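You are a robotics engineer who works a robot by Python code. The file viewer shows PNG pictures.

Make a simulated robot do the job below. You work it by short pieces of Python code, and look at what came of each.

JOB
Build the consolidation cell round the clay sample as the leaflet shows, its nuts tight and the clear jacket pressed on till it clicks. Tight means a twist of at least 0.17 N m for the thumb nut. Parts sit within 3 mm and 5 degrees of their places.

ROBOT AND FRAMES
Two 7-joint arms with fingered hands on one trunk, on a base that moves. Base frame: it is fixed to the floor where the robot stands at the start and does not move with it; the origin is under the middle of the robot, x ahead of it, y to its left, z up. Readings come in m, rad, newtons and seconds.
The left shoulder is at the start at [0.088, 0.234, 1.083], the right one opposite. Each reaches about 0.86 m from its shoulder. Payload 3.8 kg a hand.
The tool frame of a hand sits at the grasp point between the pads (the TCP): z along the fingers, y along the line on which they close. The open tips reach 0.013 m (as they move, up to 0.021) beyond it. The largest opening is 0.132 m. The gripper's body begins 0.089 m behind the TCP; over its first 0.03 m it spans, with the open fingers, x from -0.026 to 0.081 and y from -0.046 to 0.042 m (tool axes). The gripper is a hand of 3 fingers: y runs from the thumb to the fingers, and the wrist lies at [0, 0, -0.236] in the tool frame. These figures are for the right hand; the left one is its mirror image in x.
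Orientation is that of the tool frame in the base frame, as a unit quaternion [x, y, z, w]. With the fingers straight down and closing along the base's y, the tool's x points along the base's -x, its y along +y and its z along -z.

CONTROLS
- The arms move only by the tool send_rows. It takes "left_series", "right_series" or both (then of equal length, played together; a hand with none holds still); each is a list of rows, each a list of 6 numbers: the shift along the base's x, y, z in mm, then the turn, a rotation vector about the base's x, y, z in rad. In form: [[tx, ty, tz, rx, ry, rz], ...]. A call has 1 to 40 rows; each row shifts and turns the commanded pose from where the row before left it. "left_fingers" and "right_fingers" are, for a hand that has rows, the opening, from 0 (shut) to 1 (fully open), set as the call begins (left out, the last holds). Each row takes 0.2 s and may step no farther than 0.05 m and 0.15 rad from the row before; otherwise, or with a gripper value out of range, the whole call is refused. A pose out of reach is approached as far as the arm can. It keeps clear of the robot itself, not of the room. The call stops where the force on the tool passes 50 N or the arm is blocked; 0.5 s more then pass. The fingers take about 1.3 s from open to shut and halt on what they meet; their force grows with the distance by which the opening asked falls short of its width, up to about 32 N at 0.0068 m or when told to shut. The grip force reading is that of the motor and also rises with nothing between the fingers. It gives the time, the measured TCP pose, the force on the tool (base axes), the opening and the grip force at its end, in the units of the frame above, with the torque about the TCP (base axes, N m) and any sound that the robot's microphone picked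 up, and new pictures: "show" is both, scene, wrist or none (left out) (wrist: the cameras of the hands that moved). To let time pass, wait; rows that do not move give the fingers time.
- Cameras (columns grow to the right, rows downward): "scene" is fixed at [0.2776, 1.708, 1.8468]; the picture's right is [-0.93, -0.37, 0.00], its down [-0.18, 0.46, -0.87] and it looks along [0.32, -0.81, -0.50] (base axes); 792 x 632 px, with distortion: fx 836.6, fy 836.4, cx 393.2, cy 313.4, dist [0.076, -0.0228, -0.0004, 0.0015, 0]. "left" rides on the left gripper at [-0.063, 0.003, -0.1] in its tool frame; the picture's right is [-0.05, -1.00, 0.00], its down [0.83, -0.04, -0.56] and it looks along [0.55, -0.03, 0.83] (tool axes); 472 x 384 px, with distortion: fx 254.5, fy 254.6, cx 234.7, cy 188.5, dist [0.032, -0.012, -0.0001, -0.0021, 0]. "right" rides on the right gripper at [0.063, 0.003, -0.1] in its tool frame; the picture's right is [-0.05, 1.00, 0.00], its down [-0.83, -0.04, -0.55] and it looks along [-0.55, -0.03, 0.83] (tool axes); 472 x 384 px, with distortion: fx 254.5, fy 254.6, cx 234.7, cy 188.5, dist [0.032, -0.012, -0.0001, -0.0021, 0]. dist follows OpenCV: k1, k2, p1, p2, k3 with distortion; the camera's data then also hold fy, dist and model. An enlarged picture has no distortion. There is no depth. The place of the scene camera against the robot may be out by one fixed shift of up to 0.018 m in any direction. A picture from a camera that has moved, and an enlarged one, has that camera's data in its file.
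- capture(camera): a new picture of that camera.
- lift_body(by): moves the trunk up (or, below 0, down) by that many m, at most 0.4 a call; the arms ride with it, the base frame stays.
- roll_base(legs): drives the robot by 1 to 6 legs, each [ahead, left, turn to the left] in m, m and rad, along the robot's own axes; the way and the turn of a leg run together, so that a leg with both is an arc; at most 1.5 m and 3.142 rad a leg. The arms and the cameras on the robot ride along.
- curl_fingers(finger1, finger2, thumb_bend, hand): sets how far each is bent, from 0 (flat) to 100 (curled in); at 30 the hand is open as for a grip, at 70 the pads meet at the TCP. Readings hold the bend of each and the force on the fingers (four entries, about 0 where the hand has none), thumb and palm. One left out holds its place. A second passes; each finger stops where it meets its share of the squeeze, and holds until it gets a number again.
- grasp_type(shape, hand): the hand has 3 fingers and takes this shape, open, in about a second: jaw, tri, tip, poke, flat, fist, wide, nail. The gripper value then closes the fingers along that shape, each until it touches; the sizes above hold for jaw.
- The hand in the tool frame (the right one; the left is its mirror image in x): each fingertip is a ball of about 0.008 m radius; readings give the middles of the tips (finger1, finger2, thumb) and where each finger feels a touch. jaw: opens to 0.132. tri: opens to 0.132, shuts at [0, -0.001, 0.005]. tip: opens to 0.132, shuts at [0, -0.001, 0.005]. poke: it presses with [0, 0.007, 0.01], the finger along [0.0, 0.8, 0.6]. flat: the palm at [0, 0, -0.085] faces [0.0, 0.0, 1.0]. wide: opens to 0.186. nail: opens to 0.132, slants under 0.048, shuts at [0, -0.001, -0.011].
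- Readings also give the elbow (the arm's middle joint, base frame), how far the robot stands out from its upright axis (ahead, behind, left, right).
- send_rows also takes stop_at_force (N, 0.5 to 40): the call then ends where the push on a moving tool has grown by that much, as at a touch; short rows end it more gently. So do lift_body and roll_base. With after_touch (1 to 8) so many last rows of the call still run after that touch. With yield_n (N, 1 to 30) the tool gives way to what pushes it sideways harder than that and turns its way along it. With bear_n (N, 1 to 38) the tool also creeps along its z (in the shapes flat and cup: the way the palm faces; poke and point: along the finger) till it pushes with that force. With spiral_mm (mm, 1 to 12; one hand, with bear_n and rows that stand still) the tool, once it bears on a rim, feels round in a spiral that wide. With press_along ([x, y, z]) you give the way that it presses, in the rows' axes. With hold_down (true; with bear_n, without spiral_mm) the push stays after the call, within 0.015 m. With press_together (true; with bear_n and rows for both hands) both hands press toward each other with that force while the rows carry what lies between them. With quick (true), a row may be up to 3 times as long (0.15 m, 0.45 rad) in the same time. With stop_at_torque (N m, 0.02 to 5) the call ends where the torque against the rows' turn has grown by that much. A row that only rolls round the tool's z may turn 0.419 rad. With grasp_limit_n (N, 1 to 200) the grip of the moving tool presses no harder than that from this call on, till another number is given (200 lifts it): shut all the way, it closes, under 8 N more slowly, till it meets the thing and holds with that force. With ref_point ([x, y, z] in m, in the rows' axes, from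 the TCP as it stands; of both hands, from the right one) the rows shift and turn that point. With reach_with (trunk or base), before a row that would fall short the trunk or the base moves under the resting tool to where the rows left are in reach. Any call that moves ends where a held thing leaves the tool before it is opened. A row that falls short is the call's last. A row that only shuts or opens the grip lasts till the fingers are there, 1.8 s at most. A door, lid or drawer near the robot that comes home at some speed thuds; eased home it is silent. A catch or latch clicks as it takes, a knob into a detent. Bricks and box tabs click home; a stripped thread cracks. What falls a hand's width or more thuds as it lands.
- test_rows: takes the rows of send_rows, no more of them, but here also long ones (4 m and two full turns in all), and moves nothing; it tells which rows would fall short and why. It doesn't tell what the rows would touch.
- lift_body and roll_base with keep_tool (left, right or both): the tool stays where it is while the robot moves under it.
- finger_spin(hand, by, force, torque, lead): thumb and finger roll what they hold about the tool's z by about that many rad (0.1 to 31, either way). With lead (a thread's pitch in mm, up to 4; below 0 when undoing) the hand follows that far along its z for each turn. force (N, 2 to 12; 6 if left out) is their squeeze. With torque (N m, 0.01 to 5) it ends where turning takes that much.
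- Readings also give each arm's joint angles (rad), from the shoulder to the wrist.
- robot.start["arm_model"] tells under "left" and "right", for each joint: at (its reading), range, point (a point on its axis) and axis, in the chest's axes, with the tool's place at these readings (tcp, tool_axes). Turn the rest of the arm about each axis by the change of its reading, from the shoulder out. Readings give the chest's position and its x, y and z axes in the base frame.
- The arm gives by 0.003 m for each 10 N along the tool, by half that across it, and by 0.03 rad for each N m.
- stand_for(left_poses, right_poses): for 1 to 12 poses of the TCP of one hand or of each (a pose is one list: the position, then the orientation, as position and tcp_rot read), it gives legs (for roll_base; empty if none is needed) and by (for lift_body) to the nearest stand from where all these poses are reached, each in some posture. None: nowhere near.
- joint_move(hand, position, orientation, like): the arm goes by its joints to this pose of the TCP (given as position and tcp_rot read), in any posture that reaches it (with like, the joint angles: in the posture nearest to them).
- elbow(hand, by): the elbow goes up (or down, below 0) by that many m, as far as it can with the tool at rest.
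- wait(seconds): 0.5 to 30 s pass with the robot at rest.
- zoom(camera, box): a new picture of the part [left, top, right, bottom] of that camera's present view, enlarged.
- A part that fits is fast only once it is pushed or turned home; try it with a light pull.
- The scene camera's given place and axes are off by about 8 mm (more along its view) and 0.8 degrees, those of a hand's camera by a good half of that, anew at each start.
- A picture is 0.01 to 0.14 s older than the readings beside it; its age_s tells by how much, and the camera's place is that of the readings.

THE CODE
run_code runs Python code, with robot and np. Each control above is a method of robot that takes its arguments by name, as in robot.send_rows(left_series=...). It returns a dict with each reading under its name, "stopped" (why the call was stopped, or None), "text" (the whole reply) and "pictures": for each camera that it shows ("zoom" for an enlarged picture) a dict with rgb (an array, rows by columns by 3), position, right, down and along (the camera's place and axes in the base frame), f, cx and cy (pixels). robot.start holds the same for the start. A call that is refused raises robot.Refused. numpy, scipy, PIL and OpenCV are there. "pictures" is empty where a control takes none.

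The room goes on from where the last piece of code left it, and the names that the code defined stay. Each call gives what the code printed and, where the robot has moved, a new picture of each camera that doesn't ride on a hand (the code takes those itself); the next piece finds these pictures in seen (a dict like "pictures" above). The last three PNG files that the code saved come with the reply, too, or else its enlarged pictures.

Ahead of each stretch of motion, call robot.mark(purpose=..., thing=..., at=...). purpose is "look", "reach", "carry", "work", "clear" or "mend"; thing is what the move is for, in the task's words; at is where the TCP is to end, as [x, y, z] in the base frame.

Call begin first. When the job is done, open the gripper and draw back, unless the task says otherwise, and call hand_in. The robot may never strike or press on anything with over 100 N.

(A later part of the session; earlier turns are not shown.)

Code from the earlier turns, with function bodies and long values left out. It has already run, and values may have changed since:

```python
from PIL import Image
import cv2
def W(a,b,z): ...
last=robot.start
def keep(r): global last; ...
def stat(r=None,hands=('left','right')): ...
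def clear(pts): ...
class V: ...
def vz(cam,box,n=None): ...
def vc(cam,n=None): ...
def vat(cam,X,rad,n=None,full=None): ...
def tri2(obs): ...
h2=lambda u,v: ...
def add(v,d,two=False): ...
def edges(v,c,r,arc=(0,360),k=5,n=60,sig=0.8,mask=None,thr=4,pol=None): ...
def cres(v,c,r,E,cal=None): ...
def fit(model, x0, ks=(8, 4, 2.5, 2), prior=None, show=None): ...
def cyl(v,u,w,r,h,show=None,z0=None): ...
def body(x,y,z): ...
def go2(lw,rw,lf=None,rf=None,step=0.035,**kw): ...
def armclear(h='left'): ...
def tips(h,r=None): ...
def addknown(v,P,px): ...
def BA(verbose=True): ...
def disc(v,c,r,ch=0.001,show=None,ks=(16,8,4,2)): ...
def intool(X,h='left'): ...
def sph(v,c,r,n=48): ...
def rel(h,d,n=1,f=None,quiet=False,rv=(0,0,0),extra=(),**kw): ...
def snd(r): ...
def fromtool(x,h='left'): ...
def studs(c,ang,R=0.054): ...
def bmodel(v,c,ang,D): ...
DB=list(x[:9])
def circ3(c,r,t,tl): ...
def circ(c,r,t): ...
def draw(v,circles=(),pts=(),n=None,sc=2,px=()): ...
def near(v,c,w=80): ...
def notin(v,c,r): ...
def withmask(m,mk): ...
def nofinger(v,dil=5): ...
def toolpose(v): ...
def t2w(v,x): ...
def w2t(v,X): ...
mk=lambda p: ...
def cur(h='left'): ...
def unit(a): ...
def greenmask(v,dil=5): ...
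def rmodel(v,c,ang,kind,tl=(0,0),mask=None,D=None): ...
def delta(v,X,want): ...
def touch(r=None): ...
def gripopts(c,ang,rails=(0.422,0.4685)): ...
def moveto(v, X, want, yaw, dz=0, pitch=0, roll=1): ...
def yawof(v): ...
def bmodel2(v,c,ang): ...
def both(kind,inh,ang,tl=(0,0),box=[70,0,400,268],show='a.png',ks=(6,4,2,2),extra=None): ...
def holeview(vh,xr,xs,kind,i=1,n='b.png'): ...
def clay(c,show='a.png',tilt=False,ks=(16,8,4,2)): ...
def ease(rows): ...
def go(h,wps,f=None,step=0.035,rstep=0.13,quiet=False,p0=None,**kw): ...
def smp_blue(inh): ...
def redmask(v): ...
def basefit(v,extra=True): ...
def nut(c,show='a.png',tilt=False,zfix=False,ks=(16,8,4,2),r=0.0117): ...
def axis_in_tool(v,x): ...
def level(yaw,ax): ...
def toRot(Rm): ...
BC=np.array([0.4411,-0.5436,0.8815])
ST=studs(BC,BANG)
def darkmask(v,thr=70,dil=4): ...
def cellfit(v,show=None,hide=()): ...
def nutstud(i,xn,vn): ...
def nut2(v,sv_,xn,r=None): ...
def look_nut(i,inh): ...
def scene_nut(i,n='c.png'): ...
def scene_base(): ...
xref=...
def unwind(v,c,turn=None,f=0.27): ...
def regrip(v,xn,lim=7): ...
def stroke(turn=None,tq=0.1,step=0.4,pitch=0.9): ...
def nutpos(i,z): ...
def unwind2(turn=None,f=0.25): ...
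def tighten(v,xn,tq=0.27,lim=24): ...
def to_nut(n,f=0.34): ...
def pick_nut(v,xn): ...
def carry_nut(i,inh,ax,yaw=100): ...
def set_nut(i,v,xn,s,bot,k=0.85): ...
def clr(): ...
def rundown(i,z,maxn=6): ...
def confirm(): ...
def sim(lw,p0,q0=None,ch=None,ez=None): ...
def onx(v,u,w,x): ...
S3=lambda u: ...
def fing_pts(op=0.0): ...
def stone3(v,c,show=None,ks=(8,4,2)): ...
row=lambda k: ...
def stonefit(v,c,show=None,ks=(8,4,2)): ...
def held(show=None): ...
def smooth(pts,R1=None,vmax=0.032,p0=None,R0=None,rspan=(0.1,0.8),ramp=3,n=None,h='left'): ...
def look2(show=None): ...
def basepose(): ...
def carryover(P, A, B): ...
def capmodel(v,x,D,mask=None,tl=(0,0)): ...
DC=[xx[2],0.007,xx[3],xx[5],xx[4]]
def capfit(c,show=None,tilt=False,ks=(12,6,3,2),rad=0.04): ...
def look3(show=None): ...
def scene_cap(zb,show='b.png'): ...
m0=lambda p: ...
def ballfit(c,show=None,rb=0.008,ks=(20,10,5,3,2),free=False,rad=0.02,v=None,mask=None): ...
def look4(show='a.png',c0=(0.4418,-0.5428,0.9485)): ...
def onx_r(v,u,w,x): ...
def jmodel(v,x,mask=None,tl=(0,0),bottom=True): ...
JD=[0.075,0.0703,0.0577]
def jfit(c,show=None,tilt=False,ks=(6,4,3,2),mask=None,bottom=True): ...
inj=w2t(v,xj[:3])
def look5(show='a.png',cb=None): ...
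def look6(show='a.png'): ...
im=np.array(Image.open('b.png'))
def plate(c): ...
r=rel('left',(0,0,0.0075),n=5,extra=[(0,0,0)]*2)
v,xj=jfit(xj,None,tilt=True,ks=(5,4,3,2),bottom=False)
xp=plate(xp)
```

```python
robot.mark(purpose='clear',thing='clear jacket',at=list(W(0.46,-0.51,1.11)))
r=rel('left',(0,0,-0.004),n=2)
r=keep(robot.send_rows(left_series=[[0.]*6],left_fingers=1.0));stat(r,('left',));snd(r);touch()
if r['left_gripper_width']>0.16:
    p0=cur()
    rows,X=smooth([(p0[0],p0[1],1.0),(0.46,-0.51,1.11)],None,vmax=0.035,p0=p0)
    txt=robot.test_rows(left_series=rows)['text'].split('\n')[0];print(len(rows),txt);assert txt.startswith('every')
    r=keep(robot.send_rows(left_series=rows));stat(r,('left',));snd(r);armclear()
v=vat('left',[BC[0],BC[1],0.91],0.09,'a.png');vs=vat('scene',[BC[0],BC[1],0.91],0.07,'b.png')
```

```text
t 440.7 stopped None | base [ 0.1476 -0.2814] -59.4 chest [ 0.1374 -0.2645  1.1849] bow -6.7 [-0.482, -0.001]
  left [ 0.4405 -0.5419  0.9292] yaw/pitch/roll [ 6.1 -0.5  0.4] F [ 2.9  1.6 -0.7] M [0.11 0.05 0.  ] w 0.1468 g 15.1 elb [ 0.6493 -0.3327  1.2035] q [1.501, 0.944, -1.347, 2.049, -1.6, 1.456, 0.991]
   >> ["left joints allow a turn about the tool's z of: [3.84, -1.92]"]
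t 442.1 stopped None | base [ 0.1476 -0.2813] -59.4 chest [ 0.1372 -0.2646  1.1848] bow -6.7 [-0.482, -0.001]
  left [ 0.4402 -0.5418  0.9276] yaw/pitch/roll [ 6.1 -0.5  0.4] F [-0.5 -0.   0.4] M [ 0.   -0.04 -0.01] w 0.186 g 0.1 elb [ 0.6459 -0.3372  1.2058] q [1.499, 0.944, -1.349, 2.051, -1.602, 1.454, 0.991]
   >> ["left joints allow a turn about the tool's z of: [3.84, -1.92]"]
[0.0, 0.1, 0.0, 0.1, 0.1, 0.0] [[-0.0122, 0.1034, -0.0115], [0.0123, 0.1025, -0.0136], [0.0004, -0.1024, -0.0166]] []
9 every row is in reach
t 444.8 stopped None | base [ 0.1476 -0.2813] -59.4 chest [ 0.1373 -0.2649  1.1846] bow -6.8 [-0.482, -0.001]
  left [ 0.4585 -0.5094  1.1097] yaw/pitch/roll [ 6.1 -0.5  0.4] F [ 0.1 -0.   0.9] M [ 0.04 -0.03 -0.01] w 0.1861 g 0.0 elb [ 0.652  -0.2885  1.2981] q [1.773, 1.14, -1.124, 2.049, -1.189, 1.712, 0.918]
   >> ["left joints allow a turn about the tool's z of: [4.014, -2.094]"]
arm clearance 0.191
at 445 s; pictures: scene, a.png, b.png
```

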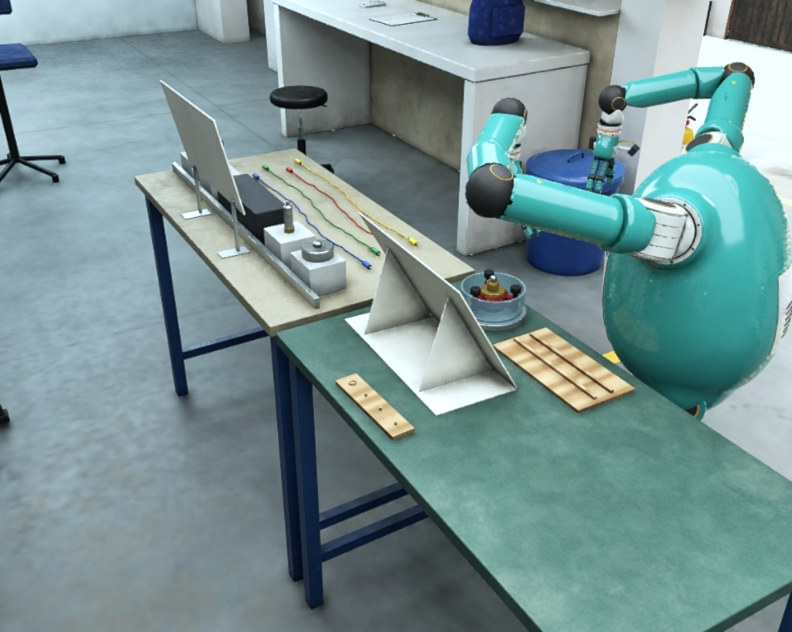

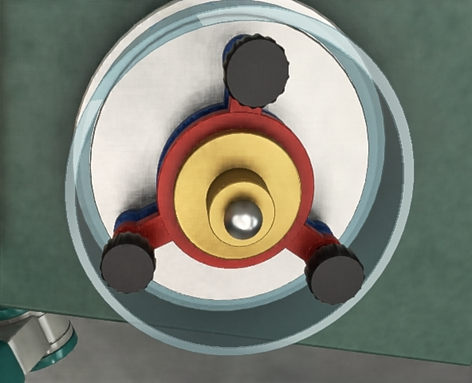

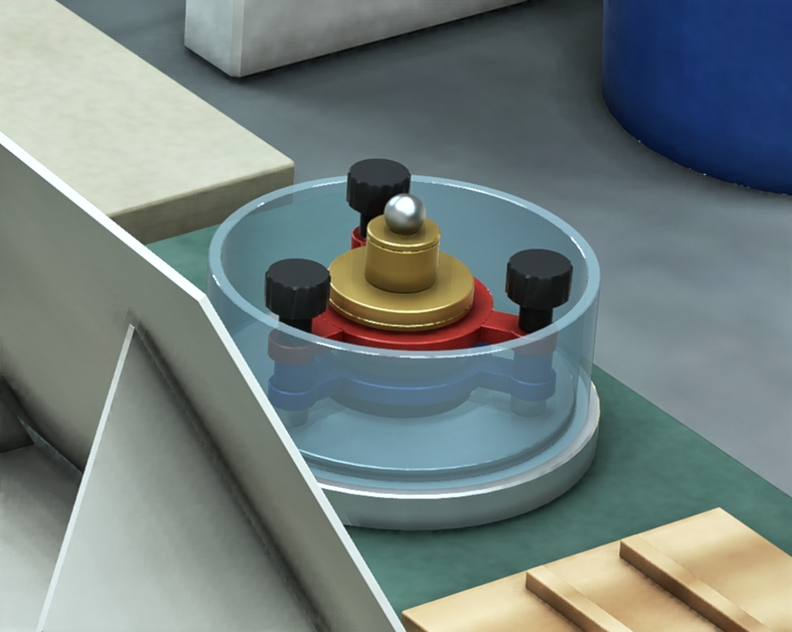

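```python
v=vat('left',[BC[0],BC[1],0.92],0.085)
hs=[notin(v,[ST[i][0],ST[i][1],z],0.0145) for i in range(3) for z in (0.9457,0.93,0.918,0.905)];m=lambda p: all(h(p) for h in hs)
hr=notin(v,[BC[0],BC[1],0.918],0.04)
xp=fit(lambda x:[(v,x[:3],DB[2],dict(n=240,mask=lambda p:m(p) and hr(p),thr=4,pol=(-0.4,-0.4,-0.4)))],[0.4415,-0.543,0.882],ks=(6,4,2,2))
xj=fit(lambda x:jmodel(v,x[:3],m,x[3:5],False),[xp[0],xp[1],xp[2]+0.0525,0,0],ks=(3,2,2))
v2=vat('left',[BC[0],BC[1],0.935],0.04)
xc=fit(lambda x:capmodel(v2,x[:3],DC)[:2],[xp[0],xp[1],xp[2]+0.0668],ks=(6,4,3,2),show='a.png')
_,xb=ballfit(xc+[0,0,0.0058],None,ks=(4,3,2),v=v2)
for nm,x in (('jacket rim',xj),('cap top',xc),('ball',xb)): print(nm,((x[:3]-xp)*1000).round(1))
print('jacket tilt',np.degrees(xj[3:]).round(2));print('base',scene_base()[1],xref)
vat('scene',[0.7,-0.4,0.92],0.3,'b.png')
```

```text
fit [ 0.4411 -0.5422  0.8815] med px 0.12 n [182]
fit [ 0.4415 -0.542   0.9348 -0.0022 -0.0023] med px 0.26 n [133, 118]
fit [ 0.4414 -0.5431  0.9457] med px 0.30 n [100, 60]
ball [ 0.4413 -0.5431  0.9525] med 0.13 70 in tool [ 0.0237 -0.033   0.1565]
jacket rim [ 0.4  0.2 53.3]
cap top [ 0.3 -0.9 64.2]
ball [ 0.3 -0.9 71. ]
jacket tilt [-0.13 -0.13]
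fit [ 0.4425 -0.541 ] med px 0.19 n [58, 7]
base [ 0.4425 -0.541 ] [ 0.4424 -0.5407]
at 445 s; pictures: a.png, b.png
```

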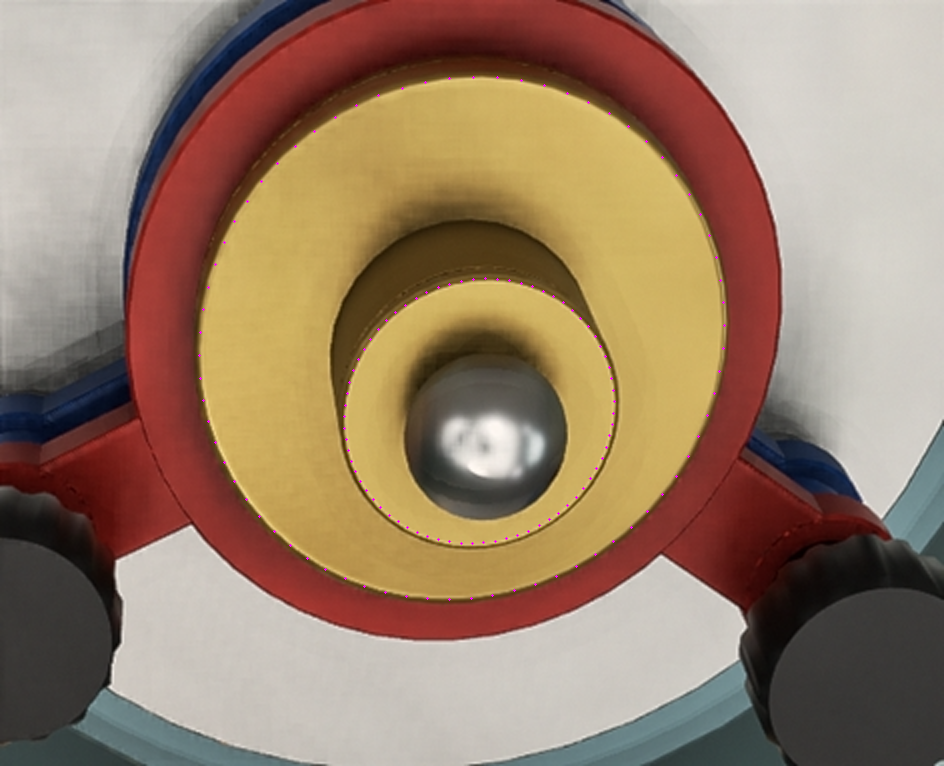

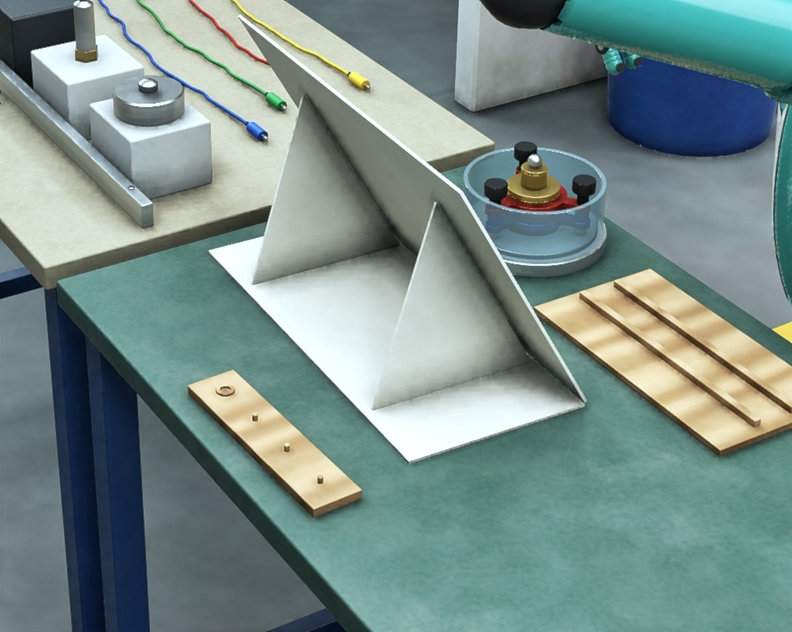

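Request:
hand_in()

```text
Handed in.
```

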